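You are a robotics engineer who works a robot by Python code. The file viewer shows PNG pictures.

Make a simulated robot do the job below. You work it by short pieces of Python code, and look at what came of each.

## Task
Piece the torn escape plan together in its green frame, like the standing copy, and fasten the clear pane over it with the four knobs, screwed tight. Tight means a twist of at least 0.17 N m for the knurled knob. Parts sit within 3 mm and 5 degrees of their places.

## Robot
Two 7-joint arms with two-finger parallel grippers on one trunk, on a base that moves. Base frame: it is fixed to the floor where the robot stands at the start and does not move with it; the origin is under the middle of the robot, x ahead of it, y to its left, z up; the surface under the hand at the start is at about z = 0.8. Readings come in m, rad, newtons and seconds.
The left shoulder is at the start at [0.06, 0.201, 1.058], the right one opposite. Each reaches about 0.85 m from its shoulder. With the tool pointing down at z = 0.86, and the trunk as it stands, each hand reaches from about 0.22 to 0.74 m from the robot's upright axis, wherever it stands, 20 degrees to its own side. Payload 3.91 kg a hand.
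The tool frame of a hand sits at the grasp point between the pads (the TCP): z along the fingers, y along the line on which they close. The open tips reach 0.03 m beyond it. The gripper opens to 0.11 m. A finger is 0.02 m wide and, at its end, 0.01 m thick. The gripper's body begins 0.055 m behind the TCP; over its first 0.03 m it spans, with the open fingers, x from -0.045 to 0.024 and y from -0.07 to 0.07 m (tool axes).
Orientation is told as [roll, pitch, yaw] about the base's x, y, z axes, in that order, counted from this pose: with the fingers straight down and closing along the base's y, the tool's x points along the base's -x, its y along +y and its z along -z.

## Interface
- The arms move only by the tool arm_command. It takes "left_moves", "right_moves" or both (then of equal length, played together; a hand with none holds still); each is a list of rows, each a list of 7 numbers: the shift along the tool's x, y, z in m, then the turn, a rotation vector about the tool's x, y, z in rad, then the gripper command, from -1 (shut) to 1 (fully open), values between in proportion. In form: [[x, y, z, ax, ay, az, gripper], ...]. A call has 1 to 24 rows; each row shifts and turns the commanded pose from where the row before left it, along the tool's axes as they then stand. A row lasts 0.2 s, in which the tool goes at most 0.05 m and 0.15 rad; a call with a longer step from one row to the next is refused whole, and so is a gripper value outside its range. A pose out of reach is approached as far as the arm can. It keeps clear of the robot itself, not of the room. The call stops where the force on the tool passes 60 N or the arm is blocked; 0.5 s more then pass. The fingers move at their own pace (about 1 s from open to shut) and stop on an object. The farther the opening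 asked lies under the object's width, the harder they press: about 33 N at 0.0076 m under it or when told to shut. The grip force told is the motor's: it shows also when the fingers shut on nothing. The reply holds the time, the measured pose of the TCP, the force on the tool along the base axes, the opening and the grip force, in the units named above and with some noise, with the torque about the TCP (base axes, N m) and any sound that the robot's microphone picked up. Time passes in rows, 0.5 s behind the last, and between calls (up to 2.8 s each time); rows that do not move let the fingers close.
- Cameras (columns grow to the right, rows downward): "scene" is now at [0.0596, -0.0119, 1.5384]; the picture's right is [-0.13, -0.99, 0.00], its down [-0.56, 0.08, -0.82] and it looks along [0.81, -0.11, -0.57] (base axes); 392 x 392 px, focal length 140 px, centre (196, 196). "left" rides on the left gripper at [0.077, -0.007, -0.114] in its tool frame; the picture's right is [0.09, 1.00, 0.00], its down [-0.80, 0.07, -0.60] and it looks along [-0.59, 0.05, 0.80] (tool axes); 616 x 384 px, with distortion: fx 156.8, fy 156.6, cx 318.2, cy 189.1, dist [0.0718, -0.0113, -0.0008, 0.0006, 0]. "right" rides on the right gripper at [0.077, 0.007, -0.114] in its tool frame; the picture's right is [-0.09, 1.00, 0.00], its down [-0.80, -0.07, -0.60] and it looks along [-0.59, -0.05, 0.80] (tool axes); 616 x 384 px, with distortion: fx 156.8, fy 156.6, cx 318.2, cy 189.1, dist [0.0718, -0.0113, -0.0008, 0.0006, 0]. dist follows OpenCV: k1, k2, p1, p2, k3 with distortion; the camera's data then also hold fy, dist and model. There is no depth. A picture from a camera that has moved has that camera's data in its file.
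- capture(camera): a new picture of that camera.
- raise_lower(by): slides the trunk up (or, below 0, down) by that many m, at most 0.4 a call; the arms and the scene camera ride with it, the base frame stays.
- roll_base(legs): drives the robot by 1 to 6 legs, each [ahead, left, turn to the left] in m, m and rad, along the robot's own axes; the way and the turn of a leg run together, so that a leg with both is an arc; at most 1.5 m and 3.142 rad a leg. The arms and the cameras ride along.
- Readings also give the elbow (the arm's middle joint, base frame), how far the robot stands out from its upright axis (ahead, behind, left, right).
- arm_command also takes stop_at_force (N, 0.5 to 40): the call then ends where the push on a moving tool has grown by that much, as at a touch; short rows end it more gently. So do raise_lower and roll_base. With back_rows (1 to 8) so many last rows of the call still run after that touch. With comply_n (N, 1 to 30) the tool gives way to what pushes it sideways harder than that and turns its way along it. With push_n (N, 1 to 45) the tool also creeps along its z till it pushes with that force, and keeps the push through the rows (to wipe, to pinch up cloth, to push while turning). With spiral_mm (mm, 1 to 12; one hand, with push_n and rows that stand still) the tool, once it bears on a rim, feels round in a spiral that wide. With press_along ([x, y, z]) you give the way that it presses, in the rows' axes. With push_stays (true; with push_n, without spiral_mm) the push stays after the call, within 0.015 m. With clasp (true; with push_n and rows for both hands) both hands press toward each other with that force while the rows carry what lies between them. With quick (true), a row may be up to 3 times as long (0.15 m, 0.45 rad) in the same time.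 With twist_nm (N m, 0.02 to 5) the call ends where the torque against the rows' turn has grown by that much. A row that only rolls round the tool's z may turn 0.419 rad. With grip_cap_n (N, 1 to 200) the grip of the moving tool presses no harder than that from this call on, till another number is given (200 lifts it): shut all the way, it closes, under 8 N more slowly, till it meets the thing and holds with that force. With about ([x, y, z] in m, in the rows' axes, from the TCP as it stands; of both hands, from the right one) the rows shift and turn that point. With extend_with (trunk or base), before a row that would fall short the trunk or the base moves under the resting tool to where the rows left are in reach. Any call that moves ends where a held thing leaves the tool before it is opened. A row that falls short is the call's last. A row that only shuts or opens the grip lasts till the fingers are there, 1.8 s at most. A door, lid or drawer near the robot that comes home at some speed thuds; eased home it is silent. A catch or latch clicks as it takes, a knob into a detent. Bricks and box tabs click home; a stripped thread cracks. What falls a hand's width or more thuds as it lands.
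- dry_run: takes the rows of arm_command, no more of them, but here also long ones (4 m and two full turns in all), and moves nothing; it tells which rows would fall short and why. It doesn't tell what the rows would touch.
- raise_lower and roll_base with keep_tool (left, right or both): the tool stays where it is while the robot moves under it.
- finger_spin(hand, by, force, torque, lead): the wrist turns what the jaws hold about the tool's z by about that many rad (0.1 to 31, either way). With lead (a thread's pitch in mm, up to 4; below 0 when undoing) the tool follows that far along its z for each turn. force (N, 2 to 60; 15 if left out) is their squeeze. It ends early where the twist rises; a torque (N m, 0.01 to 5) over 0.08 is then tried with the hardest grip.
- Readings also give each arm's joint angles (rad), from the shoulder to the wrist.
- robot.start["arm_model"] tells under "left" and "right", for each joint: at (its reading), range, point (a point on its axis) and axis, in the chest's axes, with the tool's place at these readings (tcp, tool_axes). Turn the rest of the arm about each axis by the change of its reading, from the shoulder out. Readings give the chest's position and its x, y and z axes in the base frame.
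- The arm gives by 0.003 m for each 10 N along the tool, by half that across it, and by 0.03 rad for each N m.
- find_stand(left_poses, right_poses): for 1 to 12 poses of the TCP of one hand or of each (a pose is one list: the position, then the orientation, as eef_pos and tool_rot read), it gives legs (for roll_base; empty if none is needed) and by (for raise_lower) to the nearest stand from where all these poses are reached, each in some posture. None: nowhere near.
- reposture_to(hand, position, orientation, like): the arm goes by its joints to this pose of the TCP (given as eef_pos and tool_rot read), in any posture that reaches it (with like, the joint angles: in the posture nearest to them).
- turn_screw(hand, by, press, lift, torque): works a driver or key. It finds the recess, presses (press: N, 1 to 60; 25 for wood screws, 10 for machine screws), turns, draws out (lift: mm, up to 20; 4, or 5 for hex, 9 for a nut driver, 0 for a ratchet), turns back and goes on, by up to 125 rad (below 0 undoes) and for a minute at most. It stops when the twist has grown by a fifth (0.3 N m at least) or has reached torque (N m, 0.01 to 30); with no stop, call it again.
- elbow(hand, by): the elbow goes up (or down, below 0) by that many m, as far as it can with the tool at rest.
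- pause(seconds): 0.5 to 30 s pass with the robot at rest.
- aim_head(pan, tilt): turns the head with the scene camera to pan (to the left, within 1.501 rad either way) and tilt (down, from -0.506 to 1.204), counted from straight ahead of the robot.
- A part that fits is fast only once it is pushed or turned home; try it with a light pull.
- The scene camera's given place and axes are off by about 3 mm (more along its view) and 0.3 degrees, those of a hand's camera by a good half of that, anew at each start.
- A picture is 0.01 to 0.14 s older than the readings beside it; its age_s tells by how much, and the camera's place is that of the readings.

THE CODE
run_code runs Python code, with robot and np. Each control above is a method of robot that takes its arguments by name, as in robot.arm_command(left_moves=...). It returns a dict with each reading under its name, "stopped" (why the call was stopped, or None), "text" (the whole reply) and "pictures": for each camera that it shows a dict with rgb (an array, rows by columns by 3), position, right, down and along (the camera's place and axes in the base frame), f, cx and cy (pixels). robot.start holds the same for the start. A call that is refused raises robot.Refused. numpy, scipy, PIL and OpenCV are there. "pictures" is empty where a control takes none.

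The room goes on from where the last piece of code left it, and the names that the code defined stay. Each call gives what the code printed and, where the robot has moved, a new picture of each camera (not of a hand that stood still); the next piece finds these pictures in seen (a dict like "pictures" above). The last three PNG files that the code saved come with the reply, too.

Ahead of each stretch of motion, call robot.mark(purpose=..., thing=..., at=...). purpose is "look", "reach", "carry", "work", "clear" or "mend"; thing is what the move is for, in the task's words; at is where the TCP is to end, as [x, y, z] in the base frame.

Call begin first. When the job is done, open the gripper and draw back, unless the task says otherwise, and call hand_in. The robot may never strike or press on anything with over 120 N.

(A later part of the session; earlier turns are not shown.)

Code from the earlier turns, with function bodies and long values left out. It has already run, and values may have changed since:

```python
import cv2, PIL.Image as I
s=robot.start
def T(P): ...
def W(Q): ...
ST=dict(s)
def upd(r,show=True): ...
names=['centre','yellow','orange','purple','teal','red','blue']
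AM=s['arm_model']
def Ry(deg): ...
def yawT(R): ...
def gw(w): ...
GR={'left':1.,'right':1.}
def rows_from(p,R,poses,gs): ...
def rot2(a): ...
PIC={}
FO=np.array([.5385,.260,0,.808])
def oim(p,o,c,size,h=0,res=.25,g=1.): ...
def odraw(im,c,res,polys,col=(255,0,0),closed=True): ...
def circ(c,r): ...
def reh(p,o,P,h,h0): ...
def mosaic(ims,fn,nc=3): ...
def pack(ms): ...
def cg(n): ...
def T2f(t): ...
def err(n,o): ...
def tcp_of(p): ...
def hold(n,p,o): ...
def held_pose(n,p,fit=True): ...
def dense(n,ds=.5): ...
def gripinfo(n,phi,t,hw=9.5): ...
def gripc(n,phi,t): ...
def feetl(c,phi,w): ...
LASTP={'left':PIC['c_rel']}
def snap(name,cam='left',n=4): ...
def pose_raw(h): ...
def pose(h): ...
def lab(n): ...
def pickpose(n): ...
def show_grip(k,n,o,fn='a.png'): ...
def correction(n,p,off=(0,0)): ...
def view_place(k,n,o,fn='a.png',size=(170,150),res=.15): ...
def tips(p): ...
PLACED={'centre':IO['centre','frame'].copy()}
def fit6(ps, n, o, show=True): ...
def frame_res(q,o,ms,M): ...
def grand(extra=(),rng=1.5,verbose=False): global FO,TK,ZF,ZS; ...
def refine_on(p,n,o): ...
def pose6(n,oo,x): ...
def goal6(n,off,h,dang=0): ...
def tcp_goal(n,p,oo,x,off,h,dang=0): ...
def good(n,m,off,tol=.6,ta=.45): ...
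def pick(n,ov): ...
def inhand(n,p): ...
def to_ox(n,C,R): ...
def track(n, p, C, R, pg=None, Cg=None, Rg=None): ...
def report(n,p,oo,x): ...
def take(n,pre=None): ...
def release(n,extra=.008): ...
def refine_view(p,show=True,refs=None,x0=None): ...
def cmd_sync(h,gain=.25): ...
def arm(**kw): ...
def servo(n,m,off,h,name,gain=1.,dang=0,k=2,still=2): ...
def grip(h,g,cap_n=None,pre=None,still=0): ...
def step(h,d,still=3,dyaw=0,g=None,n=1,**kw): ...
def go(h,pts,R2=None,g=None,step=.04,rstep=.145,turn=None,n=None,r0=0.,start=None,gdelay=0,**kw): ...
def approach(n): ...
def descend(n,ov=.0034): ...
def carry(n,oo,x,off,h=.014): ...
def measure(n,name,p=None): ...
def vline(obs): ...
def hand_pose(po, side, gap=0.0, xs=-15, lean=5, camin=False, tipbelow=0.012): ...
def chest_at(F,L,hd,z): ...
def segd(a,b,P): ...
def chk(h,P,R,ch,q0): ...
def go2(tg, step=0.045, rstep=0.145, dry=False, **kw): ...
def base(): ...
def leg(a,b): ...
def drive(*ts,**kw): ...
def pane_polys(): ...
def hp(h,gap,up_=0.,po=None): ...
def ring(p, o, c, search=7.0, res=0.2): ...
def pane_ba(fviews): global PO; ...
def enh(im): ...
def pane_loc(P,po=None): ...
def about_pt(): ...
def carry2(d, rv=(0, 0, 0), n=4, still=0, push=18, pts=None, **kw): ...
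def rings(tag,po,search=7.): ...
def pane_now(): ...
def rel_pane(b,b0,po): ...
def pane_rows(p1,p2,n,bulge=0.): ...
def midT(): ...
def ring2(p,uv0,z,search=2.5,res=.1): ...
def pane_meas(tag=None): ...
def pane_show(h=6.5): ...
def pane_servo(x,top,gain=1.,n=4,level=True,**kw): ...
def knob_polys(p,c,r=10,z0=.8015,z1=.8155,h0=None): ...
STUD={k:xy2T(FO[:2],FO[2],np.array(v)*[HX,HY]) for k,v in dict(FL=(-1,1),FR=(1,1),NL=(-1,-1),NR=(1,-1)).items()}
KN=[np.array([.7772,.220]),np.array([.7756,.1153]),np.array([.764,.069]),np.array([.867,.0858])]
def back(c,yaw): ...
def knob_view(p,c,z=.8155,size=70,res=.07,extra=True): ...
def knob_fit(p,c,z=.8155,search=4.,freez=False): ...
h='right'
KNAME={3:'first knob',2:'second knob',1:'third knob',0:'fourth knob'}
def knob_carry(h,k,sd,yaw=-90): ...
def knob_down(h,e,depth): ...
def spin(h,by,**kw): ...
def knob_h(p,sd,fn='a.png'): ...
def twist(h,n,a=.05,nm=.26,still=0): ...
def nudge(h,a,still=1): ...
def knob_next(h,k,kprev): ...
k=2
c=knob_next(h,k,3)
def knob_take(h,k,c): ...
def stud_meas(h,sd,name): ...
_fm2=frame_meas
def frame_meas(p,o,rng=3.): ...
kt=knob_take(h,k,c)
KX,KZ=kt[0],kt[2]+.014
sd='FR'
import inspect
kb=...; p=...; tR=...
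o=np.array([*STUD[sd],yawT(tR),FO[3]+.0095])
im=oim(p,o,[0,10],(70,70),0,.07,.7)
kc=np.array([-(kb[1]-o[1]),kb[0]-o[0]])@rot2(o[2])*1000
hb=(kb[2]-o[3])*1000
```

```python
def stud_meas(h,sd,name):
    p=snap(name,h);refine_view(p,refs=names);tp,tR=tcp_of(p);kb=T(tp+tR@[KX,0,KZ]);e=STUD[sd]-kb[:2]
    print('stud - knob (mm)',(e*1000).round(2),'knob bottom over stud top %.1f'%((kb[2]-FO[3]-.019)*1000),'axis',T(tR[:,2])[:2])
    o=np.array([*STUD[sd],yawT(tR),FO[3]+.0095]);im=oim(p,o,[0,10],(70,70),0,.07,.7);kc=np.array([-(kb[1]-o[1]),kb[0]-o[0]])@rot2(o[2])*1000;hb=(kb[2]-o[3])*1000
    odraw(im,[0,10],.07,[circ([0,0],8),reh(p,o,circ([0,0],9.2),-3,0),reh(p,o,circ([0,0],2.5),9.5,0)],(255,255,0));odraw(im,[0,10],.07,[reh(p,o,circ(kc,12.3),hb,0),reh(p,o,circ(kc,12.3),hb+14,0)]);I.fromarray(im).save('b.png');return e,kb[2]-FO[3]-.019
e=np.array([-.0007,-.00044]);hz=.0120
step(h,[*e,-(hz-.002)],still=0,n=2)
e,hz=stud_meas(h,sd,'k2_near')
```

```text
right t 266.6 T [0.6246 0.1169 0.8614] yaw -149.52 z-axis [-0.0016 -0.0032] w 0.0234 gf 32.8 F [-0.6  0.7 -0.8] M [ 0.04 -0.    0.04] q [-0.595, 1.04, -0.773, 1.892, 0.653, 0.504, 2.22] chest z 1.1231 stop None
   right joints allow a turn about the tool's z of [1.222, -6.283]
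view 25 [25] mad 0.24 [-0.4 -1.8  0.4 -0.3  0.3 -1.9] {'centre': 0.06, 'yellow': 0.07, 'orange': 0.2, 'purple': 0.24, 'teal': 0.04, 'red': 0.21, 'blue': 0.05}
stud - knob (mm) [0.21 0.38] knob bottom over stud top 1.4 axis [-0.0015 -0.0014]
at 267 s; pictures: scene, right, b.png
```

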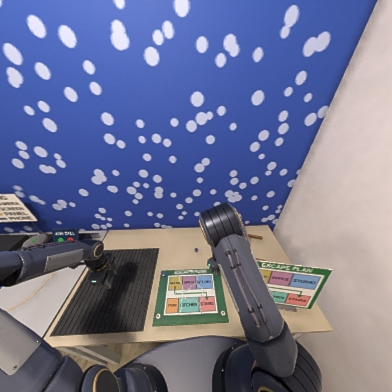

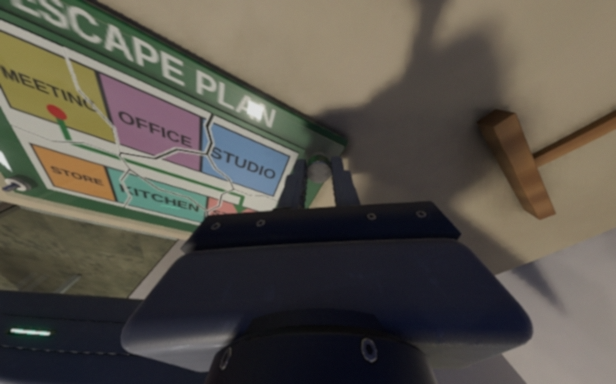

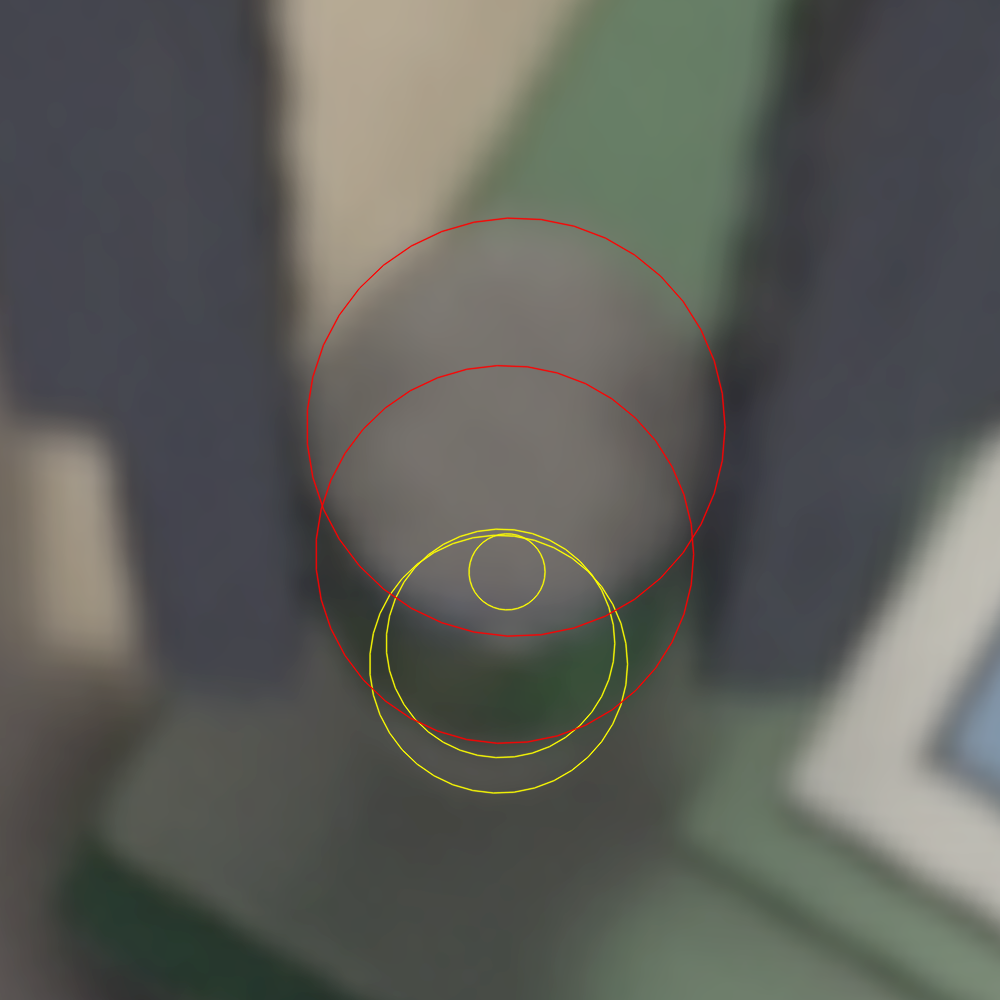

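```python
r=knob_down(h,e,.010)
p=snap('k2_on',h);refine_view(p,refs=names);mosaic([knob_h(p,sd)],'a.png',1);print(T(tcp_of(p)[0]))
print(r['text'])
```

```text
right t 268.6 T [0.6253 0.1157 0.8544] yaw -149.52 z-axis [-0.0009 -0.0005] w 0.0234 gf 32.8 F [ 0.8  1.5 -1.4] M [0.02 0.03 0.02] q [-0.579, 1.051, -0.757, 1.888, 0.661, 0.489, 2.211] chest z 1.1231 stop stopped in row 8 (right hand): the force on the tool changed by as much as was asked; the commanded pose now lies on the row's line, as far along as the tool got
   right joints allow a turn about the tool's z of [1.222, -6.283]
   stopped in row 8 (right hand) the force on the tool changed by as much as was asked; the commanded pose now lies on the row's line, as far along as the tool got
view 25 [25] mad 0.15 [-0.5  0.3  0.1 -0.8 -0.3 -3. ] {'centre': 0.06, 'yellow': 0.31, 'orange': 0.19, 'purple': 0.1, 'teal': 0.09, 'blue': 0.03}
knob top over pane 17.3
[0.6249 0.1168 0.8551]
clock: 268.6
left_eef_pos: [0.7685, 0.3294, 0.9477]
left_tool_rot: [-0.002, 0.0, -2.005]
left_contact_force: [0.6, 0.6, 0.1]
left_wrist_torque: [0.02, -0.01, 0.01]
left_grip_width: 0.0445
left_gripper_force: 0.0
left_joint angles: [0.56, 0.501, 0.333, 1.902, -0.724, 0.798, -1.408]
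left_elbow: [0.5783, 0.453, 1.3717]
right_eef_pos: [0.6167, -0.1551, 0.8544]
right_tool_rot: [0.0, -0.001, -3.039]
right_contact_force: [1.3, 1.0, -1.4]
right_wrist_torque: [0.03, 0.02, 0.02]
right_grip_width: 0.0234
right_gripper_force: 32.8
right_joint angles: [-0.579, 1.051, -0.757, 1.888, 0.661, 0.489, 2.211]
right_elbow: [0.518, -0.0467, 1.3376]
right joints allow a turn about the tool's z of: [1.222, -6.283]
trunk travel left (down, up): [-0.567, 0.023]
robot x, y, heading: [0.2608, 0.1581, -0.346]
stands out: [0.537, 0.287, 0.457, 0.296]
chest position: [0.2667, 0.1595, 1.1231]
chest axes: [[0.9411, -0.338, -0.0022], [0.338, 0.9411, -0.0008], [0.0023, 0.0, 1.0]]
head pan, tilt: [-0.133, 0.604]
stopped in row 8 (right hand): the force on the tool changed by as much as was asked; the commanded pose now lies on the row's line, as far along as the tool got
at 269 s; pictures: scene, right, a.png
```

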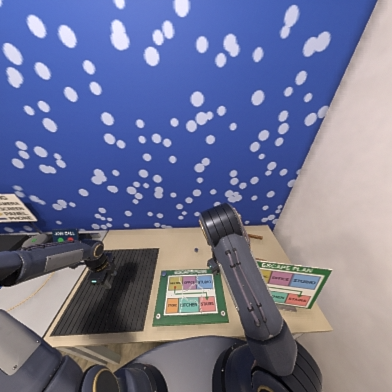

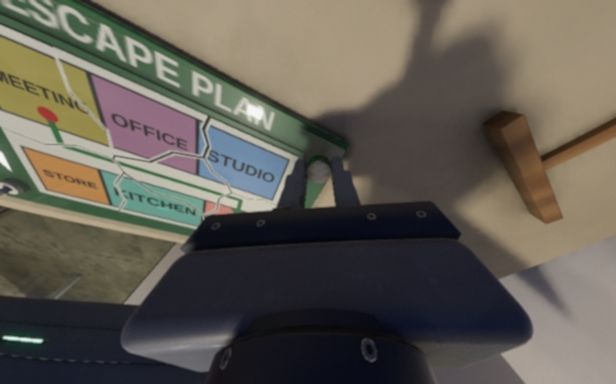

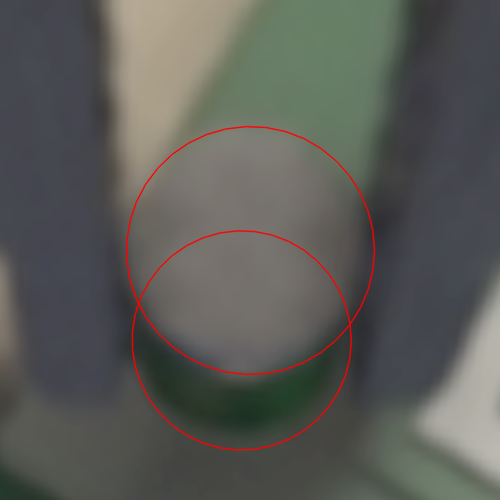

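```python
robot.mark(purpose='work',thing=KNAME[k],at=W([*STUD[sd],.852]).tolist())
r=step(h,[0,.0003,-.0008],still=0)
r=spin(h,19.,lead=.8,torque=.25,force=25)
print({k_:v for k_,v in r.items() if k_ not in s and k_ not in('pictures','text')})
p=snap('k2_s1',h);refine_view(p,refs=names);mosaic([knob_h(p,sd)],'a.png',1);print(T(tcp_of(p)[0]))
```

```text
right t 269.0 T [0.6253 0.1157 0.8544] yaw -149.52 z-axis [-0.0009 -0.0005] w 0.0234 gf 32.7 F [1.  1.1 2.7] M [0.04 0.05 0.03] q [-0.578, 1.051, -0.757, 1.888, 0.661, 0.489, 2.211] chest z 1.1231 stop None
   right joints allow a turn about the tool's z of [1.222, -6.283]
right t 311.7 T [0.6233 0.1155 0.8528] yaw -159.73 z-axis [0.0037 0.0131] w 0.0381 gf 0.0 F [ 0.2 -0.6 -0.4] M [-0.04  0.01 -0.03] q [-0.644, 1.121, -0.869, 1.899, 0.897, 0.553, 2.192] chest z 1.1231 stop None
   left_mean force [0.26, 0.34, -0.21]
   right_mean force [-0.01, -0.33, -0.79]
   fingers rolled 19.007
   strokes 7
{'left_mean force': [0.26, 0.34, -0.21], 'right_mean force': [-0.01, -0.33, -0.79], 'fingers rolled': 19.007, 'strokes': 7}
view 32 [29  3] mad 0.27 [-0.9 -0.8 -0.7 -0.6 -0.6 -3.5] {'centre': 0.07, 'yellow': 0.25, 'orange': 0.18, 'purple': 0.15, 'teal': 0.04, 'blue': 0.07}
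knob top over pane 15.4
[0.6235 0.1157 0.8535]
at 312 s; pictures: scene, right, a.png
```

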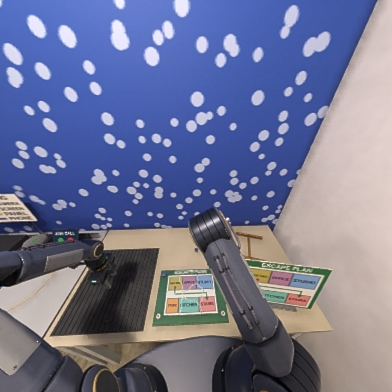

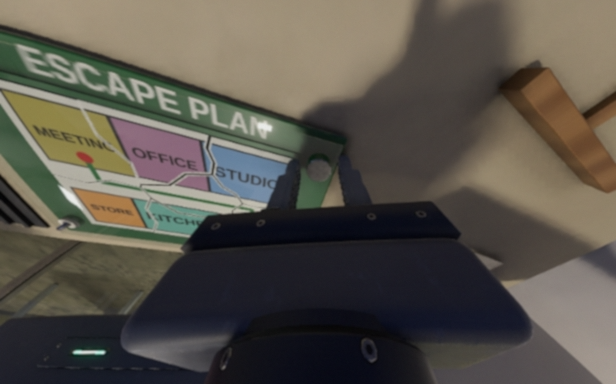

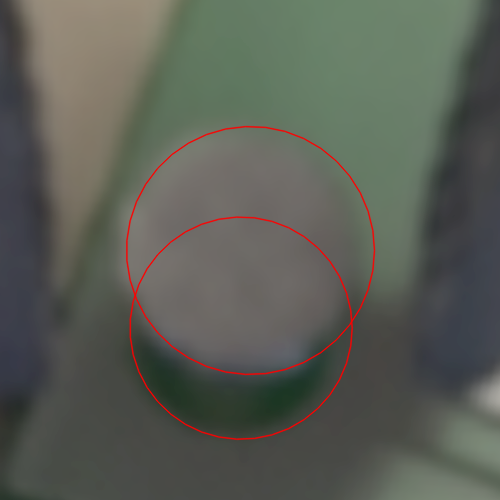

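```python
r=grip(h,-1,200,pre=[.0012,.0008,.0005])
m=nudge(h,.012)
```

```text
right t 312.6 T [0.6244 0.1173 0.8539] yaw -159.73 z-axis [0.0034 0.0109] w 0.0235 gf 32.8 F [-0.6  0.7  0. ] M [-0.01  0.   -0.01] q [-0.648, 1.124, -0.873, 1.89, 0.894, 0.562, 2.201] chest z 1.1231 stop None
   right joints allow a turn about the tool's z of [1.047, -6.283]
yaw -160.01 M [ 0.08 -0.02  0.2 ] F [ 0.2 -2.2  2. ] w 0.0234 q7 2.206 None {}
at 313 s; pictures: scene, right
```

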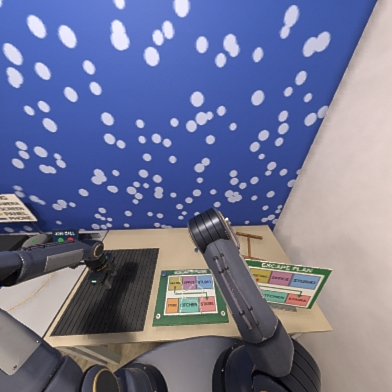

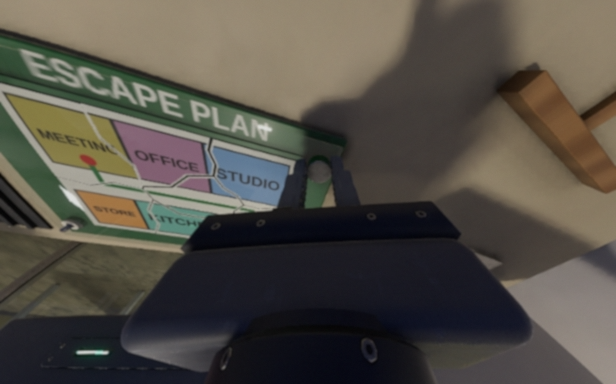

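```python
m=nudge(h,.006)
p=snap('k2_t',h);refine_view(p,refs=names)
ims=[knob_h(p,sd)]
for nm_,sd_ in (('k3_on','FL'),('k3_s1','FL'),('k3_s2','FL'),('k3_s3','FL'),('k2_on','FR'),('k2_s1','FR')):
    q=PIC[nm_];refine_view(q,refs=names,show=False);print(nm_,T(tcp_of(q)[0]),yawT(tcp_of(q)[1]),(q['d']*1000).round(1),end=' ');ims.append(knob_h(q,sd_))
mosaic(ims,'a.png',4)
print([k_ for k_ in PIC if k_.startswith('k')])
```

```text
yaw -160.13 M [0.14 0.04 0.14] F [ 0.  -3.   1.9] w 0.0234 q7 2.208 None {}
view 27 [27] mad 0.16 [-1.1  0.2 -0.4 -0.4 -0.2 -2.8] {'centre': 0.09, 'yellow': 0.19, 'orange': 0.2, 'purple': 0.14, 'blue': 0.05}
knob top over pane 14.7
k3_on [0.6267 0.4043 0.8595] -69.75645007805144 [ 1.   1.3 -0.7  1.1  1.6 -1.8] knob top over pane 17.7
k3_s1 [0.6276 0.4031 0.8587] -70.95998092749856 [ 0.5  0.6 -1.3 -0.  -0.1 -0.8] knob top over pane 16.6
k3_s2 [0.6273 0.4031 0.8578] -72.86356998684094 [ 1.2  0.5 -1.2  0.6  0.8 -1.2] knob top over pane 14.5
k3_s3 [0.6265 0.4024 0.8582] -81.17737596801553 [ 0.4 -0.2 -0.8  0.6 -0.  -0.9] knob top over pane 13.9
k2_on [0.6249 0.1168 0.8551] -149.5814509115858 [-0.5  0.3  0.1 -0.8 -0.3 -3. ] knob top over pane 17.3
k2_s1 [0.6235 0.1157 0.8535] -159.70467161892827 [-0.9 -0.8 -0.7 -0.6 -0.6 -3.5] knob top over pane 15.4
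['k_pre', 'k3_hover', 'k3_low', 'k3_grip', 'k3_over', 'k3_near', 'k3_on', 'k3_s1', 'k3_s2', 'k3_s3', 'k2_hover', 'k2_low', 'k2_grip', 'k2_over', 'k2_over0', 'k2_over1', 'k2_near', 'k2_on', 'k2_s1', 'k2_t']
at 314 s; pictures: scene, a.png
```

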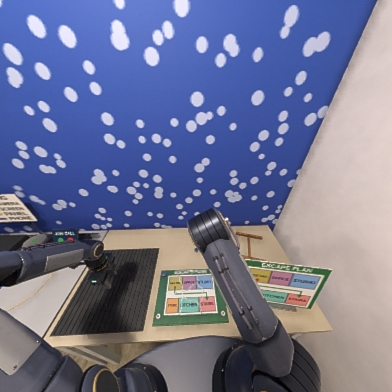

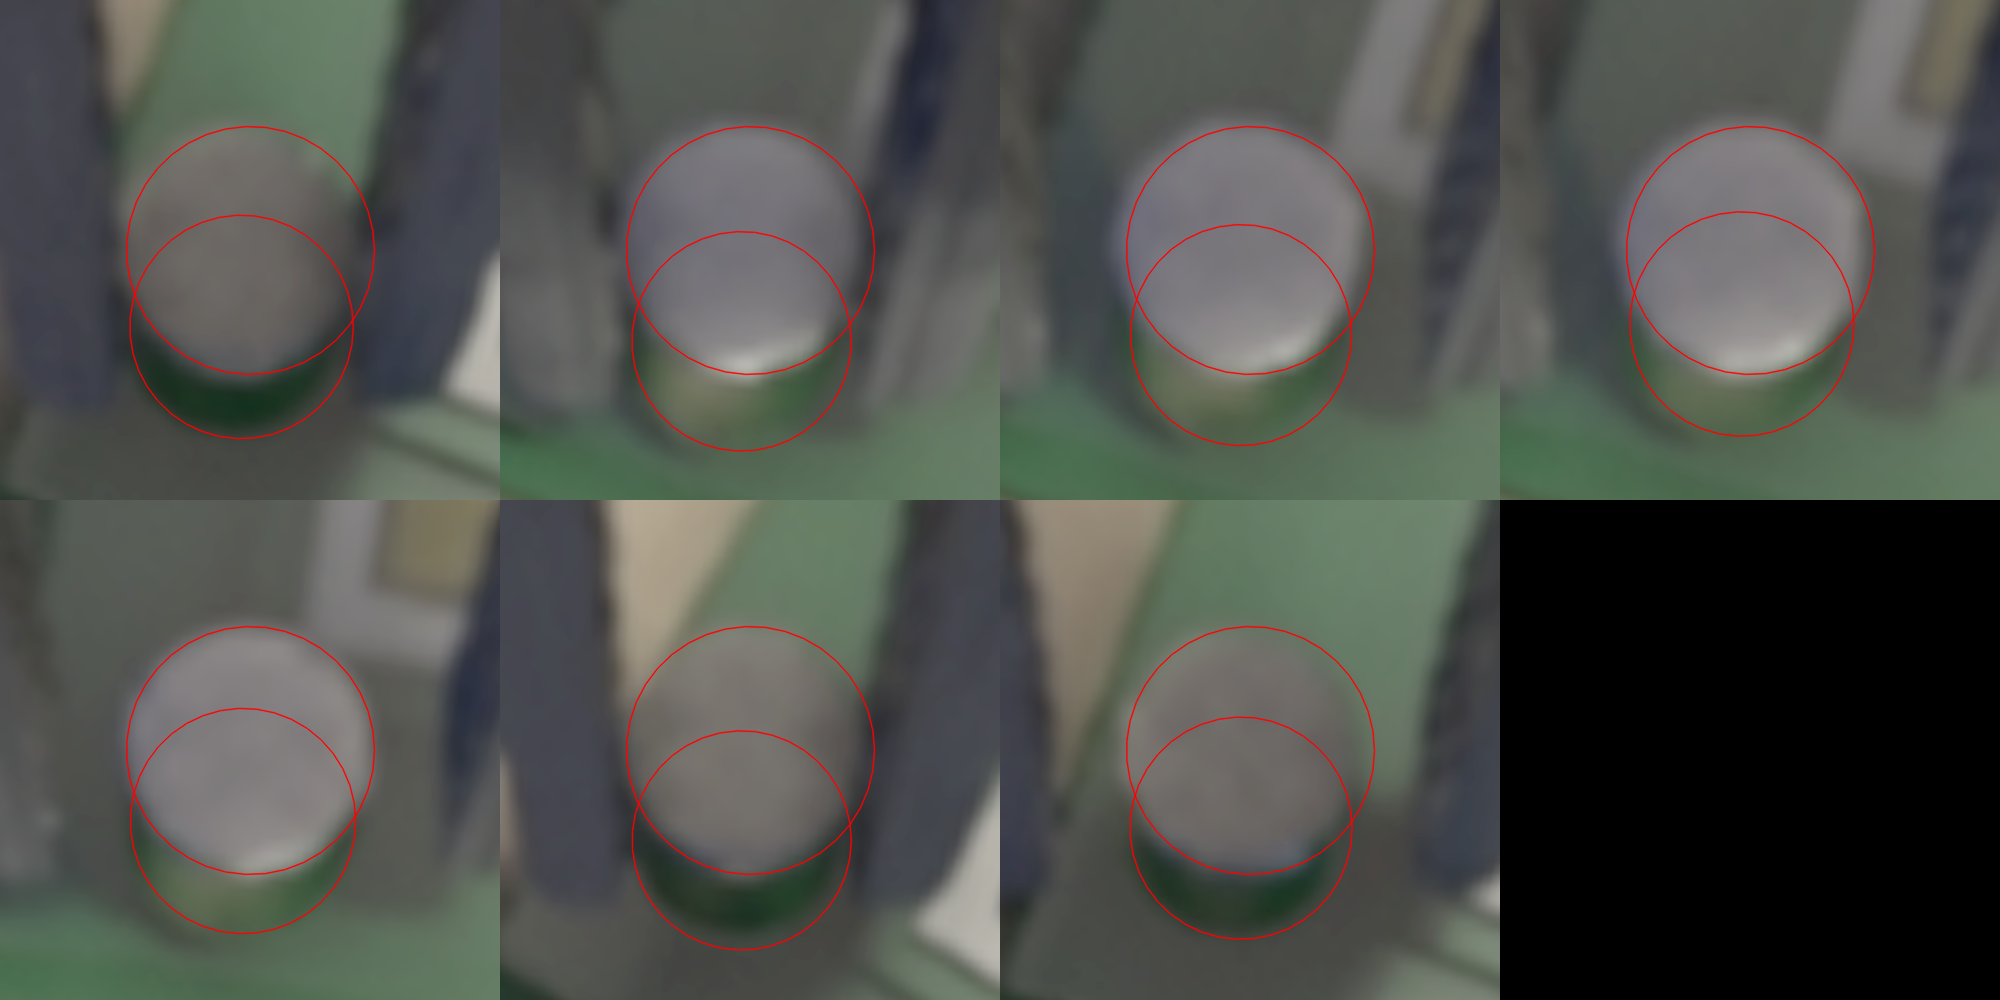

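```python
for i in range(4):
    m=nudge(h,.016 if m<.18 else .010)
    if m>=.24:break
```

```text
yaw -160.99 M [ 0.06 -0.03  0.25] F [ 1.5 -0.9  1.7] w 0.0234 q7 2.215 None {}
at 314 s; pictures: scene
```

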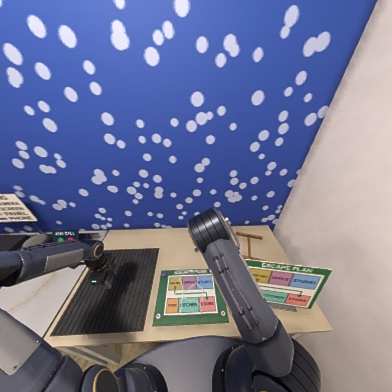

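```python
r=upd(robot.pause(seconds=.5),False);print(r['right_wrist_torque'],r['right_mean force'],yawT(pose_raw(h)[1]),r['clock'],r['right_joint angles'])
```

```text
[-0.17, 0.06, 0.17] [0.67, -0.59, 1.72] -161.160096659981 314.7 [-0.649, 1.127, -0.876, 1.89, 0.902, 0.564, 2.218]
at 315 s; pictures: scene
```

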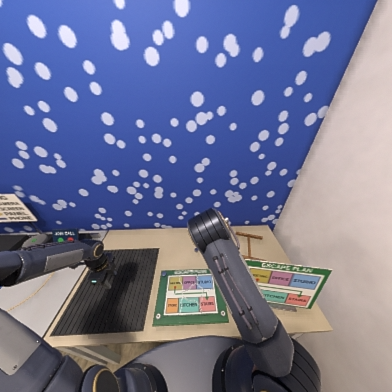

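```python
for i in range(5):
    m=nudge(h,.016,still=1)
    if m>=.28:break
```

```text
yaw -161.79 M [-0.05  0.02  0.2 ] F [ 1.1 -0.3  2.2] w 0.0234 q7 2.229 None {}
yaw -162.82 M [ 0.12 -0.07  0.23] F [ 0.7 -2.   1.2] w 0.0234 q7 2.246 None {}
yaw -163.39 M [0.16 0.02 0.2 ] F [ 1.8 -1.8  2.1] w 0.0234 q7 2.255 None {}
yaw -164.71 M [-0.17  0.03  0.25] F [ 0.8 -2.   3.1] w 0.0234 q7 2.269 None {}
yaw -165.34 M [ 0.02 -0.02  0.32] F [ 0.8 -2.4  1.5] w 0.0234 q7 2.281 None {}
at 317 s; pictures: scene, right
```

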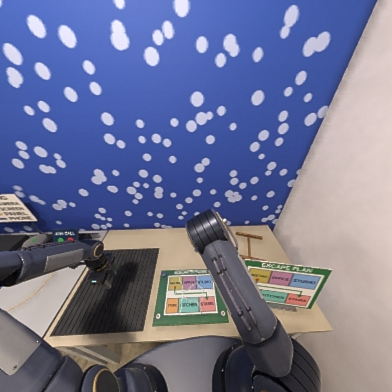

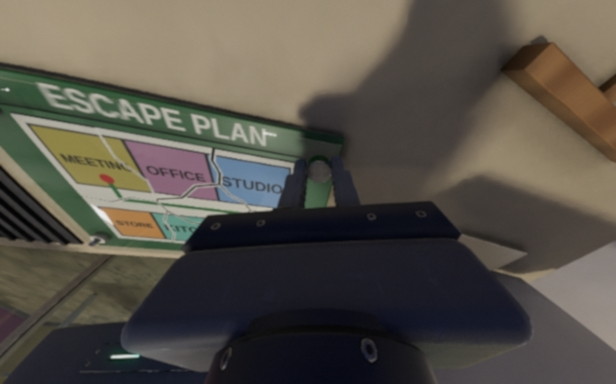

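```python
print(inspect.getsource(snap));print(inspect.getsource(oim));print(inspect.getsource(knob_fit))
p=snap('k2_t2',h);refine_view(p,refs=names)
for nm_ in ('k3_grip','k3_near','k3_on','k2_grip','k2_near','k2_on','k2_t2'):
    q=PIC[nm_];d0=q['d'].copy();q['d']=np.zeros(6);print(nm_,T(tcp_of(q)[0]));q['d']=d0
ims=[]
for nm_ in ('k2_on','k2_s1','k2_t','k2_t2'):
    q=PIC[nm_];o=np.array([*STUD['FR'],-160,FO[3]+.0095+.014])
    im=oim(q,o,[0,0],(50,50),0,.1,.7).astype(float);im=np.clip((im-40)*2.6,0,255).astype(np.uint8)
    ims.append(odraw(np.ascontiguousarray(im),[0,0],.1,[circ([0,0],12.4),reh(q,o,circ([0,0],12.4),-14,0)]))
mosaic(ims,'a.png',4)
```

```text
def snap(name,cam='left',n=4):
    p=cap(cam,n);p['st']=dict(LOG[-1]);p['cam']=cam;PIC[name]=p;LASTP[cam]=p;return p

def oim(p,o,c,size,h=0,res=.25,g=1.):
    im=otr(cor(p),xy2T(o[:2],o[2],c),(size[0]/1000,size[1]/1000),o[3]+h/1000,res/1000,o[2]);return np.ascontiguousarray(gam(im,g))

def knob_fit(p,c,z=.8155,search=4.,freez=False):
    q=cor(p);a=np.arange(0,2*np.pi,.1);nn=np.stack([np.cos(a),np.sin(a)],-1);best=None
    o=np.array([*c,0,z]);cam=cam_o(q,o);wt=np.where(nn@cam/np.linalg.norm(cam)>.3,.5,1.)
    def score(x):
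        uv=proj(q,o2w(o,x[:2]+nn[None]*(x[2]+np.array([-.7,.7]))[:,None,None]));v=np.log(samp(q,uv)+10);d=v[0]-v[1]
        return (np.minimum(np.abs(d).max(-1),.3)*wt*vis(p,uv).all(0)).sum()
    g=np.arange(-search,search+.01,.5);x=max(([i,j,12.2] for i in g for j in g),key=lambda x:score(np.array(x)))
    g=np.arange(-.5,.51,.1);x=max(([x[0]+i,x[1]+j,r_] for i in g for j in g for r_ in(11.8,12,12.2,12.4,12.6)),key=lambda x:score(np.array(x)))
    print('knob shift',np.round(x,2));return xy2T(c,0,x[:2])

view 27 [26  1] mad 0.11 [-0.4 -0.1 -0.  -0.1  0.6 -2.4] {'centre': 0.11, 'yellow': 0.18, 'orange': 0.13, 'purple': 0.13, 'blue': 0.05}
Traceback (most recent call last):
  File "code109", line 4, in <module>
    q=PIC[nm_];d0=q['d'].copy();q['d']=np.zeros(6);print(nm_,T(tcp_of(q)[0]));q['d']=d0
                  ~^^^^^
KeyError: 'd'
at 317 s; pictures: none, as the robot has not moved
```

```python
for nm_ in ('k3_grip','k3_near','k3_on','k2_grip','k2_near','k2_on','k2_t2'):
    q=dict(PIC[nm_]);q['d']=np.zeros(6);print(nm_,T(tcp_of(q)[0]))
ims=[]
for nm_ in ('k2_on','k2_s1','k2_t','k2_t2'):
    q=PIC[nm_];o=np.array([*STUD['FR'],-160,FO[3]+.0095+.014])
    im=oim(q,o,[0,0],(50,50),0,.1,.7).astype(float);im=np.clip((im-30)*2.0,0,255).astype(np.uint8)
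    ims.append(odraw(np.ascontiguousarray(im),[0,0],.1,[circ([0,0],12.4),reh(q,o,circ([0,0],12.4),-14,0)]))
for nm_ in ('k3_on','k3_s1','k3_s2','k3_s3'):
    q=PIC[nm_];o=np.array([*STUD['FL'],-75,FO[3]+.0095+.014])
    im=oim(q,o,[0,0],(50,50),0,.1,.7).astype(float);im=np.clip((im-50)*2.0,0,255).astype(np.uint8)
    ims.append(odraw(np.ascontiguousarray(im),[0,0],.1,[circ([0,0],12.4),reh(q,o,circ([0,0],12.4),-14,0)]))
mosaic(ims,'a.png',4)
knob_h(PIC['k2_t2'],'FR');
```

```text
k3_grip [0.8664 0.0869 0.8369]
k3_near [0.6261 0.4032 0.8661]
k3_on [0.6255 0.4045 0.8582]
k2_grip [0.7649 0.0695 0.833 ]
k2_near [0.6234 0.1159 0.8632]
k2_on [0.6255 0.1165 0.8549]
k2_t2 [0.6256 0.1158 0.8542]
knob top over pane 14.3
at 317 s; pictures: a.png
```

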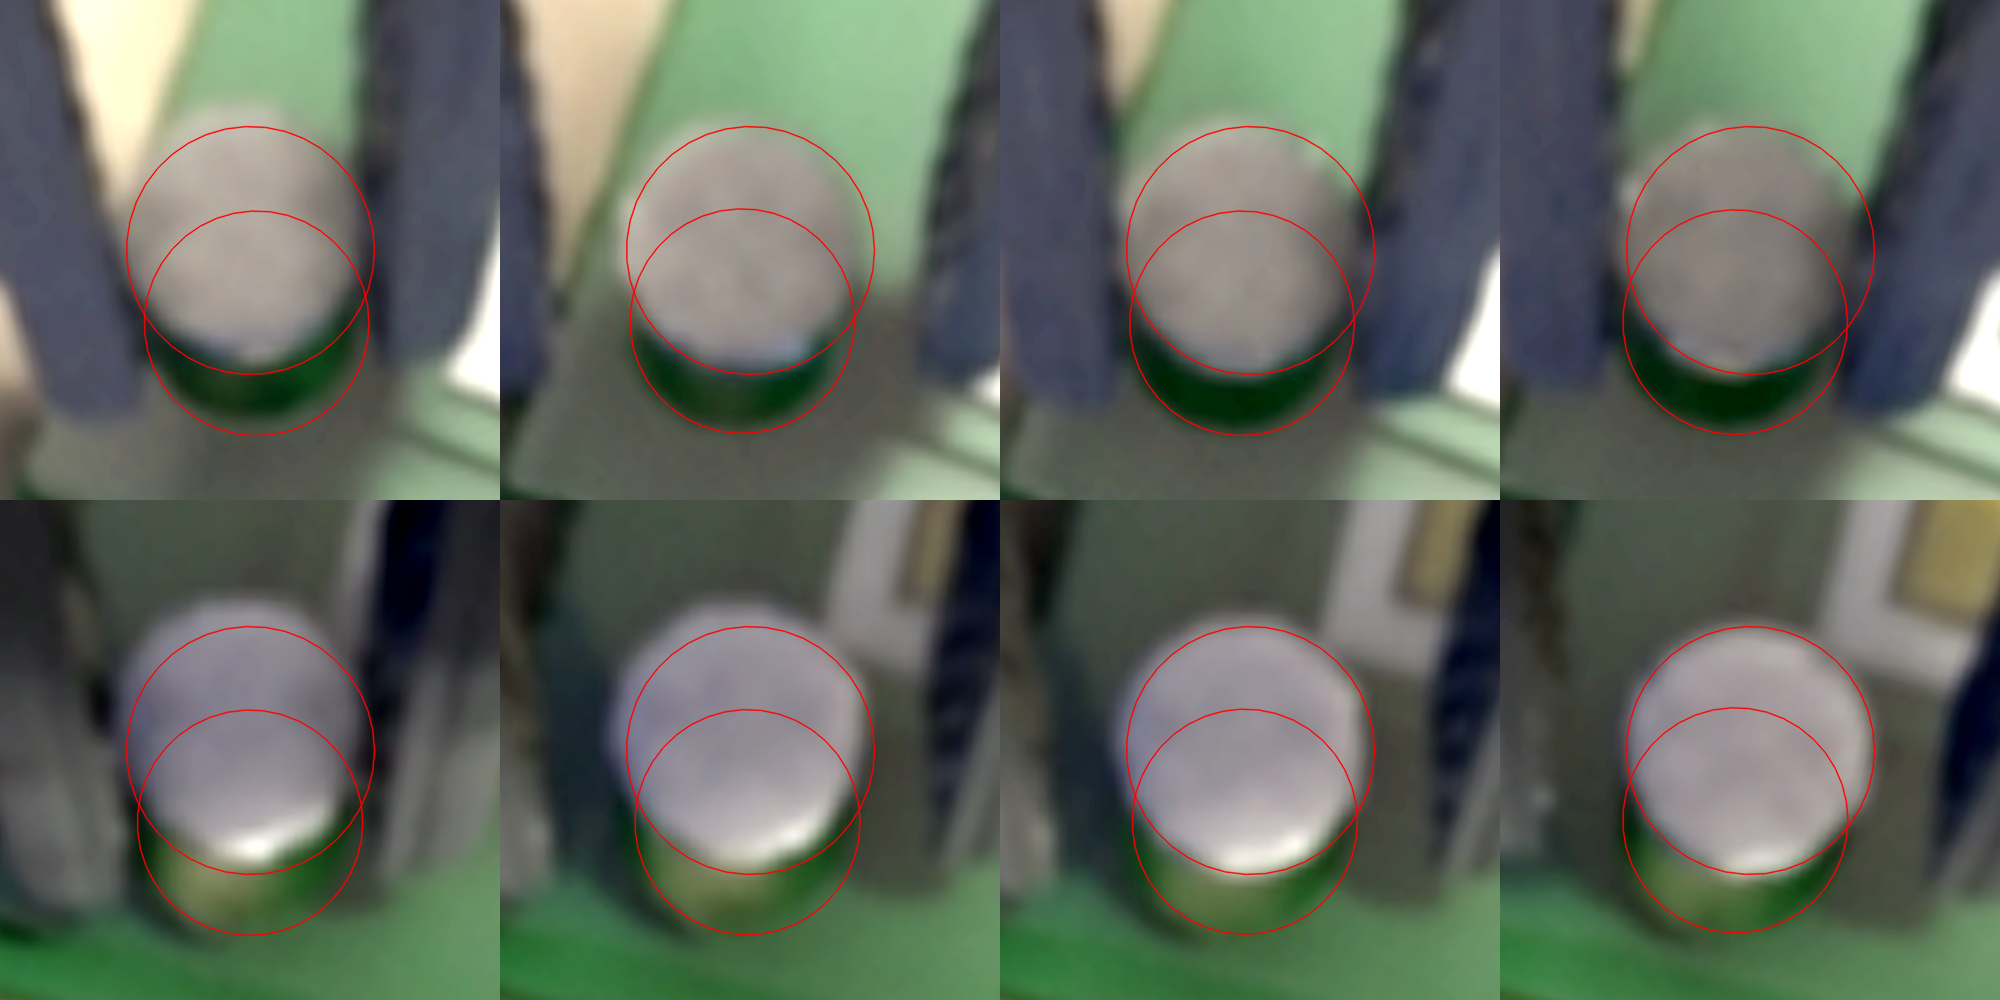

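```python
for y in (-150,-90,-30,0,60):print(y,'camera side',T(Ry(y)[:,0]).round(2))
```

```text
-150 camera side [0.87 0.5  0.  ]
-90 camera side [-0.  1.  0.]
-30 camera side [-0.87  0.5   0.  ]
0 camera side [-1. -0.  0.]
60 camera side [-0.5  -0.87  0.  ]
at 317 s; pictures: none, as the robot has not moved
```

```python
def dry(h,poses):
    p,R=pose(h);rows=rows_from(p,R,poses,[GR[h]]*len(poses));return robot.dry_run(**{h+'_moves':rows})['text']
P=W([*STUD['NL'],.855])
print(dry('right',[(W([*STUD['FR'],.91]),Ry(-160)),(W([*KN[1],.905]),Ry(-90)),(W([*KN[1],.834]),Ry(-90)),(W([*KN[1],.9]),Ry(-90)),(P+[0,0,.045],Ry(-90)),(P,Ry(-90))]+[(P,Ry(y)) for y in (-60,-30,0,30,65)]))
P=W([*STUD['NR'],.855])
print(dry('left',[(W([*KN[0],.905]),Ry(-90)),(W([*KN[0],.834]),Ry(-90))]))
print(AM['right']['range'],AM['left']['range'])
```

```text
every row is in reach
every row is in reach
[[-2.25147, 2.25147], [-1.46608, 2.05949], [-2.56563, 2.56563], [0.03491, 2.6529], [-2.86234, 2.86234], [-2.00713, 2.00713], [-3.00197, 3.00197]] [[-2.25147, 2.25147], [-1.46608, 2.05949], [-2.56563, 2.56563], [0.03491, 2.6529], [-2.86234, 2.86234], [-2.00713, 2.00713], [-3.00197, 3.00197]]
at 317 s; pictures: scene
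```

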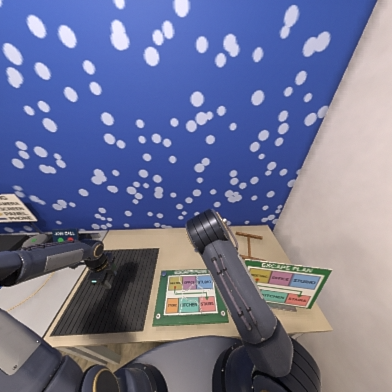

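```python
def rv(p):
    try:refine_view(p,refs=names)
    except Exception as ex:
        p['d']=np.zeros(6);print('no view fit',repr(ex)[:60])
def knob_next(h,k,kprev):
    t=T(pose_raw(h)[0])
    robot.mark(purpose='clear',thing=KNAME[kprev],at=W([*t[:2],.9]).tolist())
    grip(h,gw(.04))
    robot.mark(purpose='reach',thing=KNAME[k],at=W([*KN[k],.835]).tolist())
    r=go(h,[W([*t[:2],.90]),W([*KN[k],.895]),W([*KN[k],.856])],Ry(-90),r0=.15)
    p=snap(f'k{k}_hover',h);rv(p)
    c=knob_fit(p,KN[k]);I.fromarray(knob_view(p,c)).save('a.png');print(c,T(tcp_of(p)[0]));return c
k=1;c=knob_next(h,1,2)
mosaic([knob_h(PIC['k1_hover'],'FR')],'b.png',1)
```

```text
right t 317.9 T [0.625  0.117  0.8518] yaw -165.97 z-axis [0.0066 0.0109] w 0.0396 gf 0.0 F [ 0.4 -0.  -0.3] M [0.   0.   0.01] q [-0.66, 1.14, -0.89, 1.89, 0.927, 0.574, 2.29] chest z 1.123 stop None
   left_mean force [-0.09, 0.16, -0.14]
   right_mean force [-0.4, -1.9, 1.03]
   right joints allow a turn about the tool's z of [0.873, -6.283]
right t 320.8 T [0.7751 0.1148 0.8546] yaw -90.39 z-axis [0.001 0.002] w 0.0396 gf 0.0 F [-0.3  0.5 -0.3] M [ 0.01  0.02 -0.02] q [-0.356, 1.225, -0.719, 1.248, 0.436, 0.84, 1.417] chest z 1.1231 stop None
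   right joints allow a turn about the tool's z of [1.92, -5.236]
view 31 [24  7] mad 0.25 [ 0.  -1.   0.2  0.2  0.4 -1.1] {'red': 0.27, 'blue': 0.03}
knob shift [-0.1  0.5 12.6]
[0.7761 0.1154] [0.775  0.1127 0.8557]
knob top over pane 14.3
at 321 s; pictures: scene, right, a.png, b.png
```

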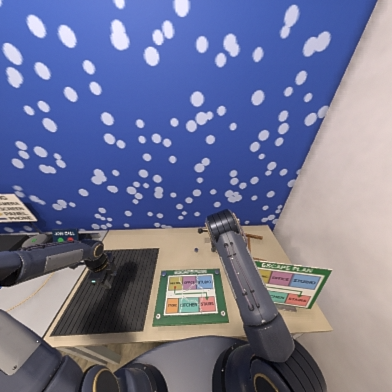

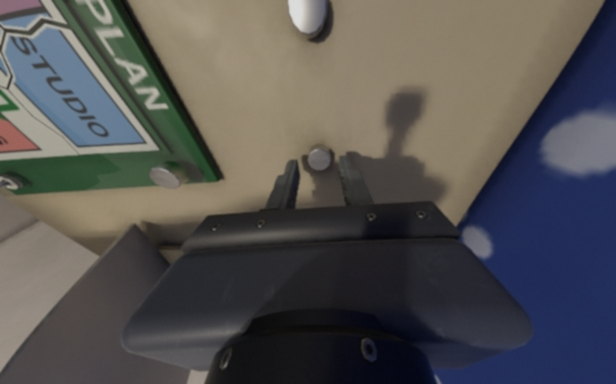

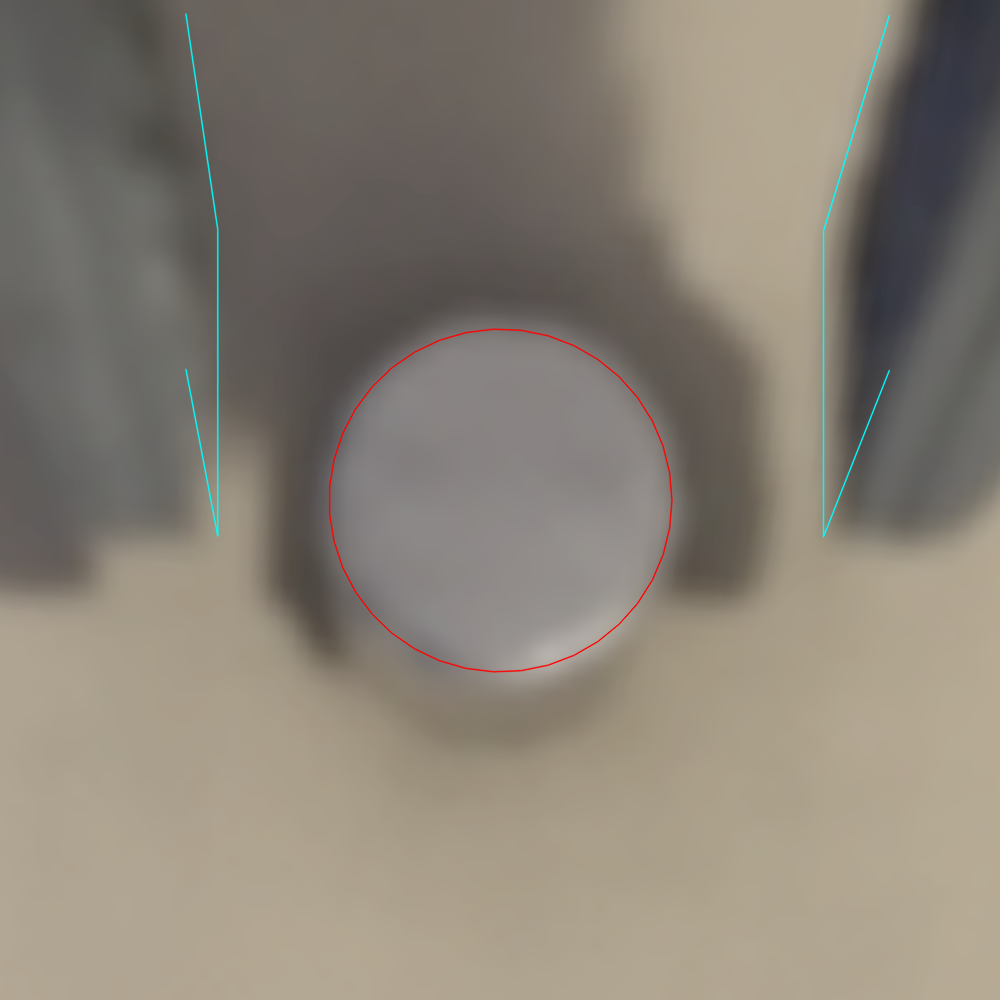

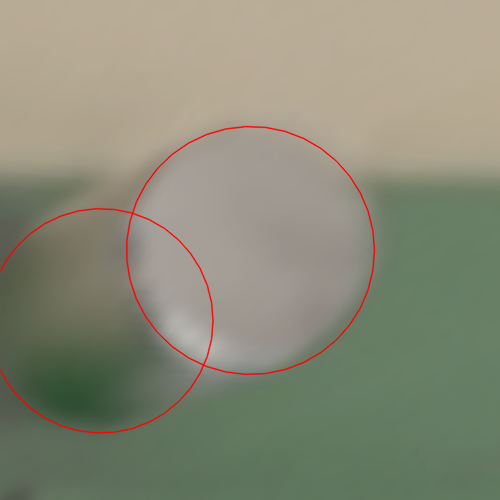

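```python
def knob_take(h,k,c):
    r=go(h,[W([*c,.8362])],Ry(-90),n=3,start=tcp_of(LASTP[h]))
    p=snap(f'k{k}_low',h);rv(p)
    c=knob_fit(p,c);t=T(tcp_of(p)[0]);e=c-t[:2];print('off',e*1000,t[2])
    r=grip(h,-1,200,pre=[e[0]*.7,e[1]*.7,0] if abs(e[1])>.0009 or abs(e[0])>.002 else None)
    p=snap(f'k{k}_grip',h);rv(p)
    tp,tR=tcp_of(p);c=knob_fit(p,T(tp)[:2],search=1.5);I.fromarray(knob_view(p,c)).save('a.png')
    kt=tR.T@(W([*c,.8155])-tp);print('knob top in tool',kt*1000);return kt
kt=knob_take(h,k,c);KX,KZ=kt[0],kt[2]+.014
```

```text
right t 321.8 T [0.7755 0.1169 0.8351] yaw -89.99 z-axis [0.002 0.   ] w 0.0396 gf 0.1 F [ 0.4  0.1 -0.1] M [ 0.02 -0.    0.02] q [-0.339, 1.267, -0.703, 1.227, 0.443, 0.813, 1.415] chest z 1.1231 stop None
   right joints allow a turn about the tool's z of [1.92, -5.236]
view 21 [21] mad 0.07 [-0.6 -0.5 -0.5  0.4 -0.2 -1. ] {'blue': 0.04}
knob shift [-0.1 -0.  12.6]
off [ 0.3155 -0.3117] 0.8357688774611831
right t 322.6 T [0.7755 0.1165 0.8353] yaw -90.05 z-axis [ 0.004 -0.003] w 0.024 gf 33.1 F [ 0.  -0.8 -0.5] M [ 0.03 -0.01 -0.01] q [-0.339, 1.265, -0.705, 1.227, 0.443, 0.815, 1.415] chest z 1.1231 stop None
   left_mean force [-0.15, 0.09, -0.24]
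   right_mean force [-0.08, -0.16, 0.08]
   right joints allow a turn about the tool's z of [1.92, -5.236]
view 21 [21] mad 0.05 [-0.6 -0.5 -0.6  0.4 -0.2 -0.9] {'blue': 0.05}
knob shift [ 0.4 -0.4 12.2]
knob top in tool [-0.4018 -0.4083 20.5527]
at 323 s; pictures: scene, right, a.png
```

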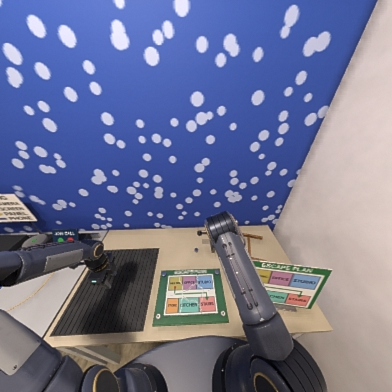

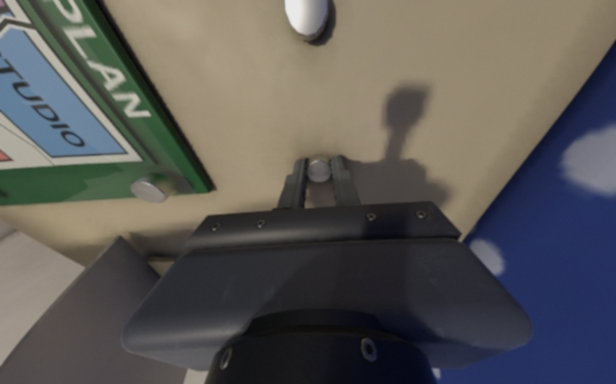

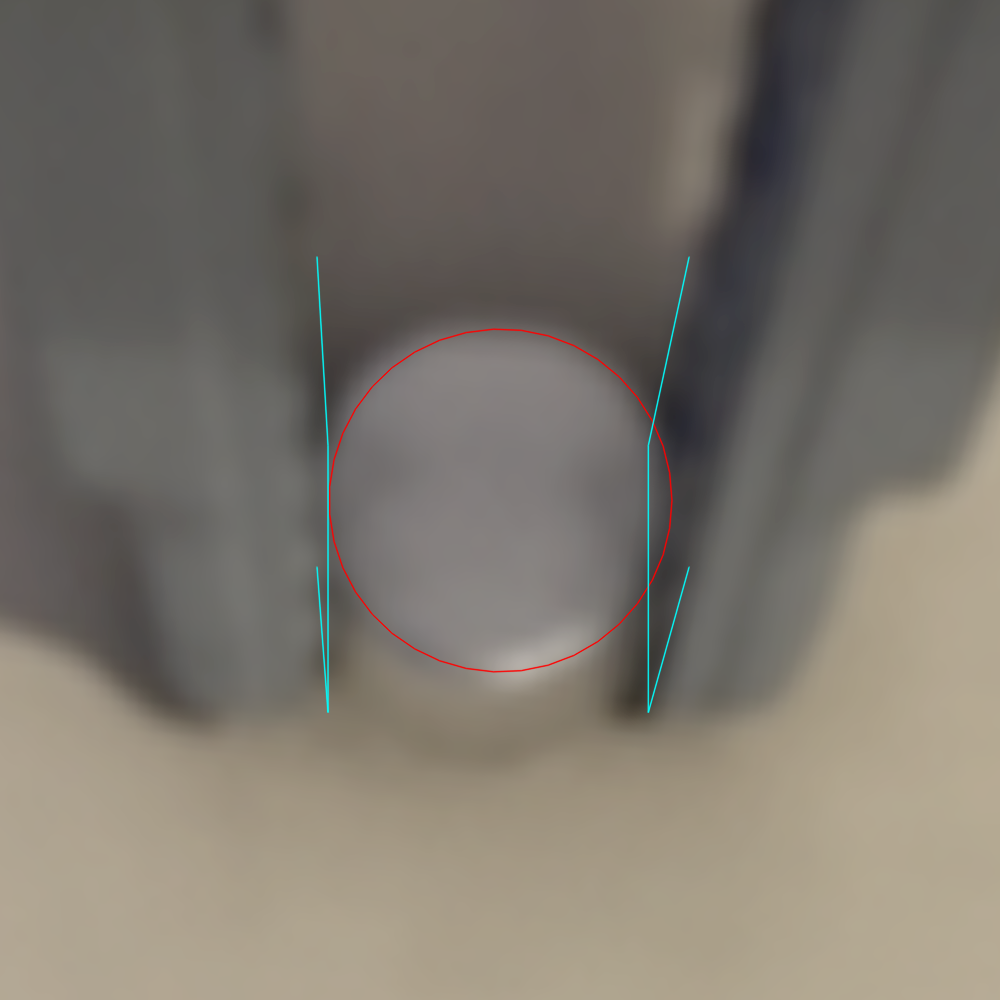

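```python
sd='NL';e,hz=knob_carry(h,k,sd,-90)
```

```text
right t 325.8 T [0.4508 0.4031 0.874 ] yaw -90.11 z-axis [-0.009  0.   ] w 0.0237 gf 33.4 F [-0.7 -0.3  0.8] M [-0.04  0.01 -0.01] q [-1.356, 1.225, -0.564, 1.824, 0.679, 0.602, 2.066] chest z 1.1225 stop None
   right joints allow a turn about the tool's z of [1.222, -6.283]
view 34 [ 8 26] mad 0.14 [-0.1  0.1 -0.3 -0.3  0.1 -0.8] {'yellow': 0.14, 'orange': 0.19}
stud - knob (mm) [-0.22  1.08] knob bottom over stud top 11.8 axis [-0.0069  0.0015]
at 326 s; pictures: scene, right, b.png
```

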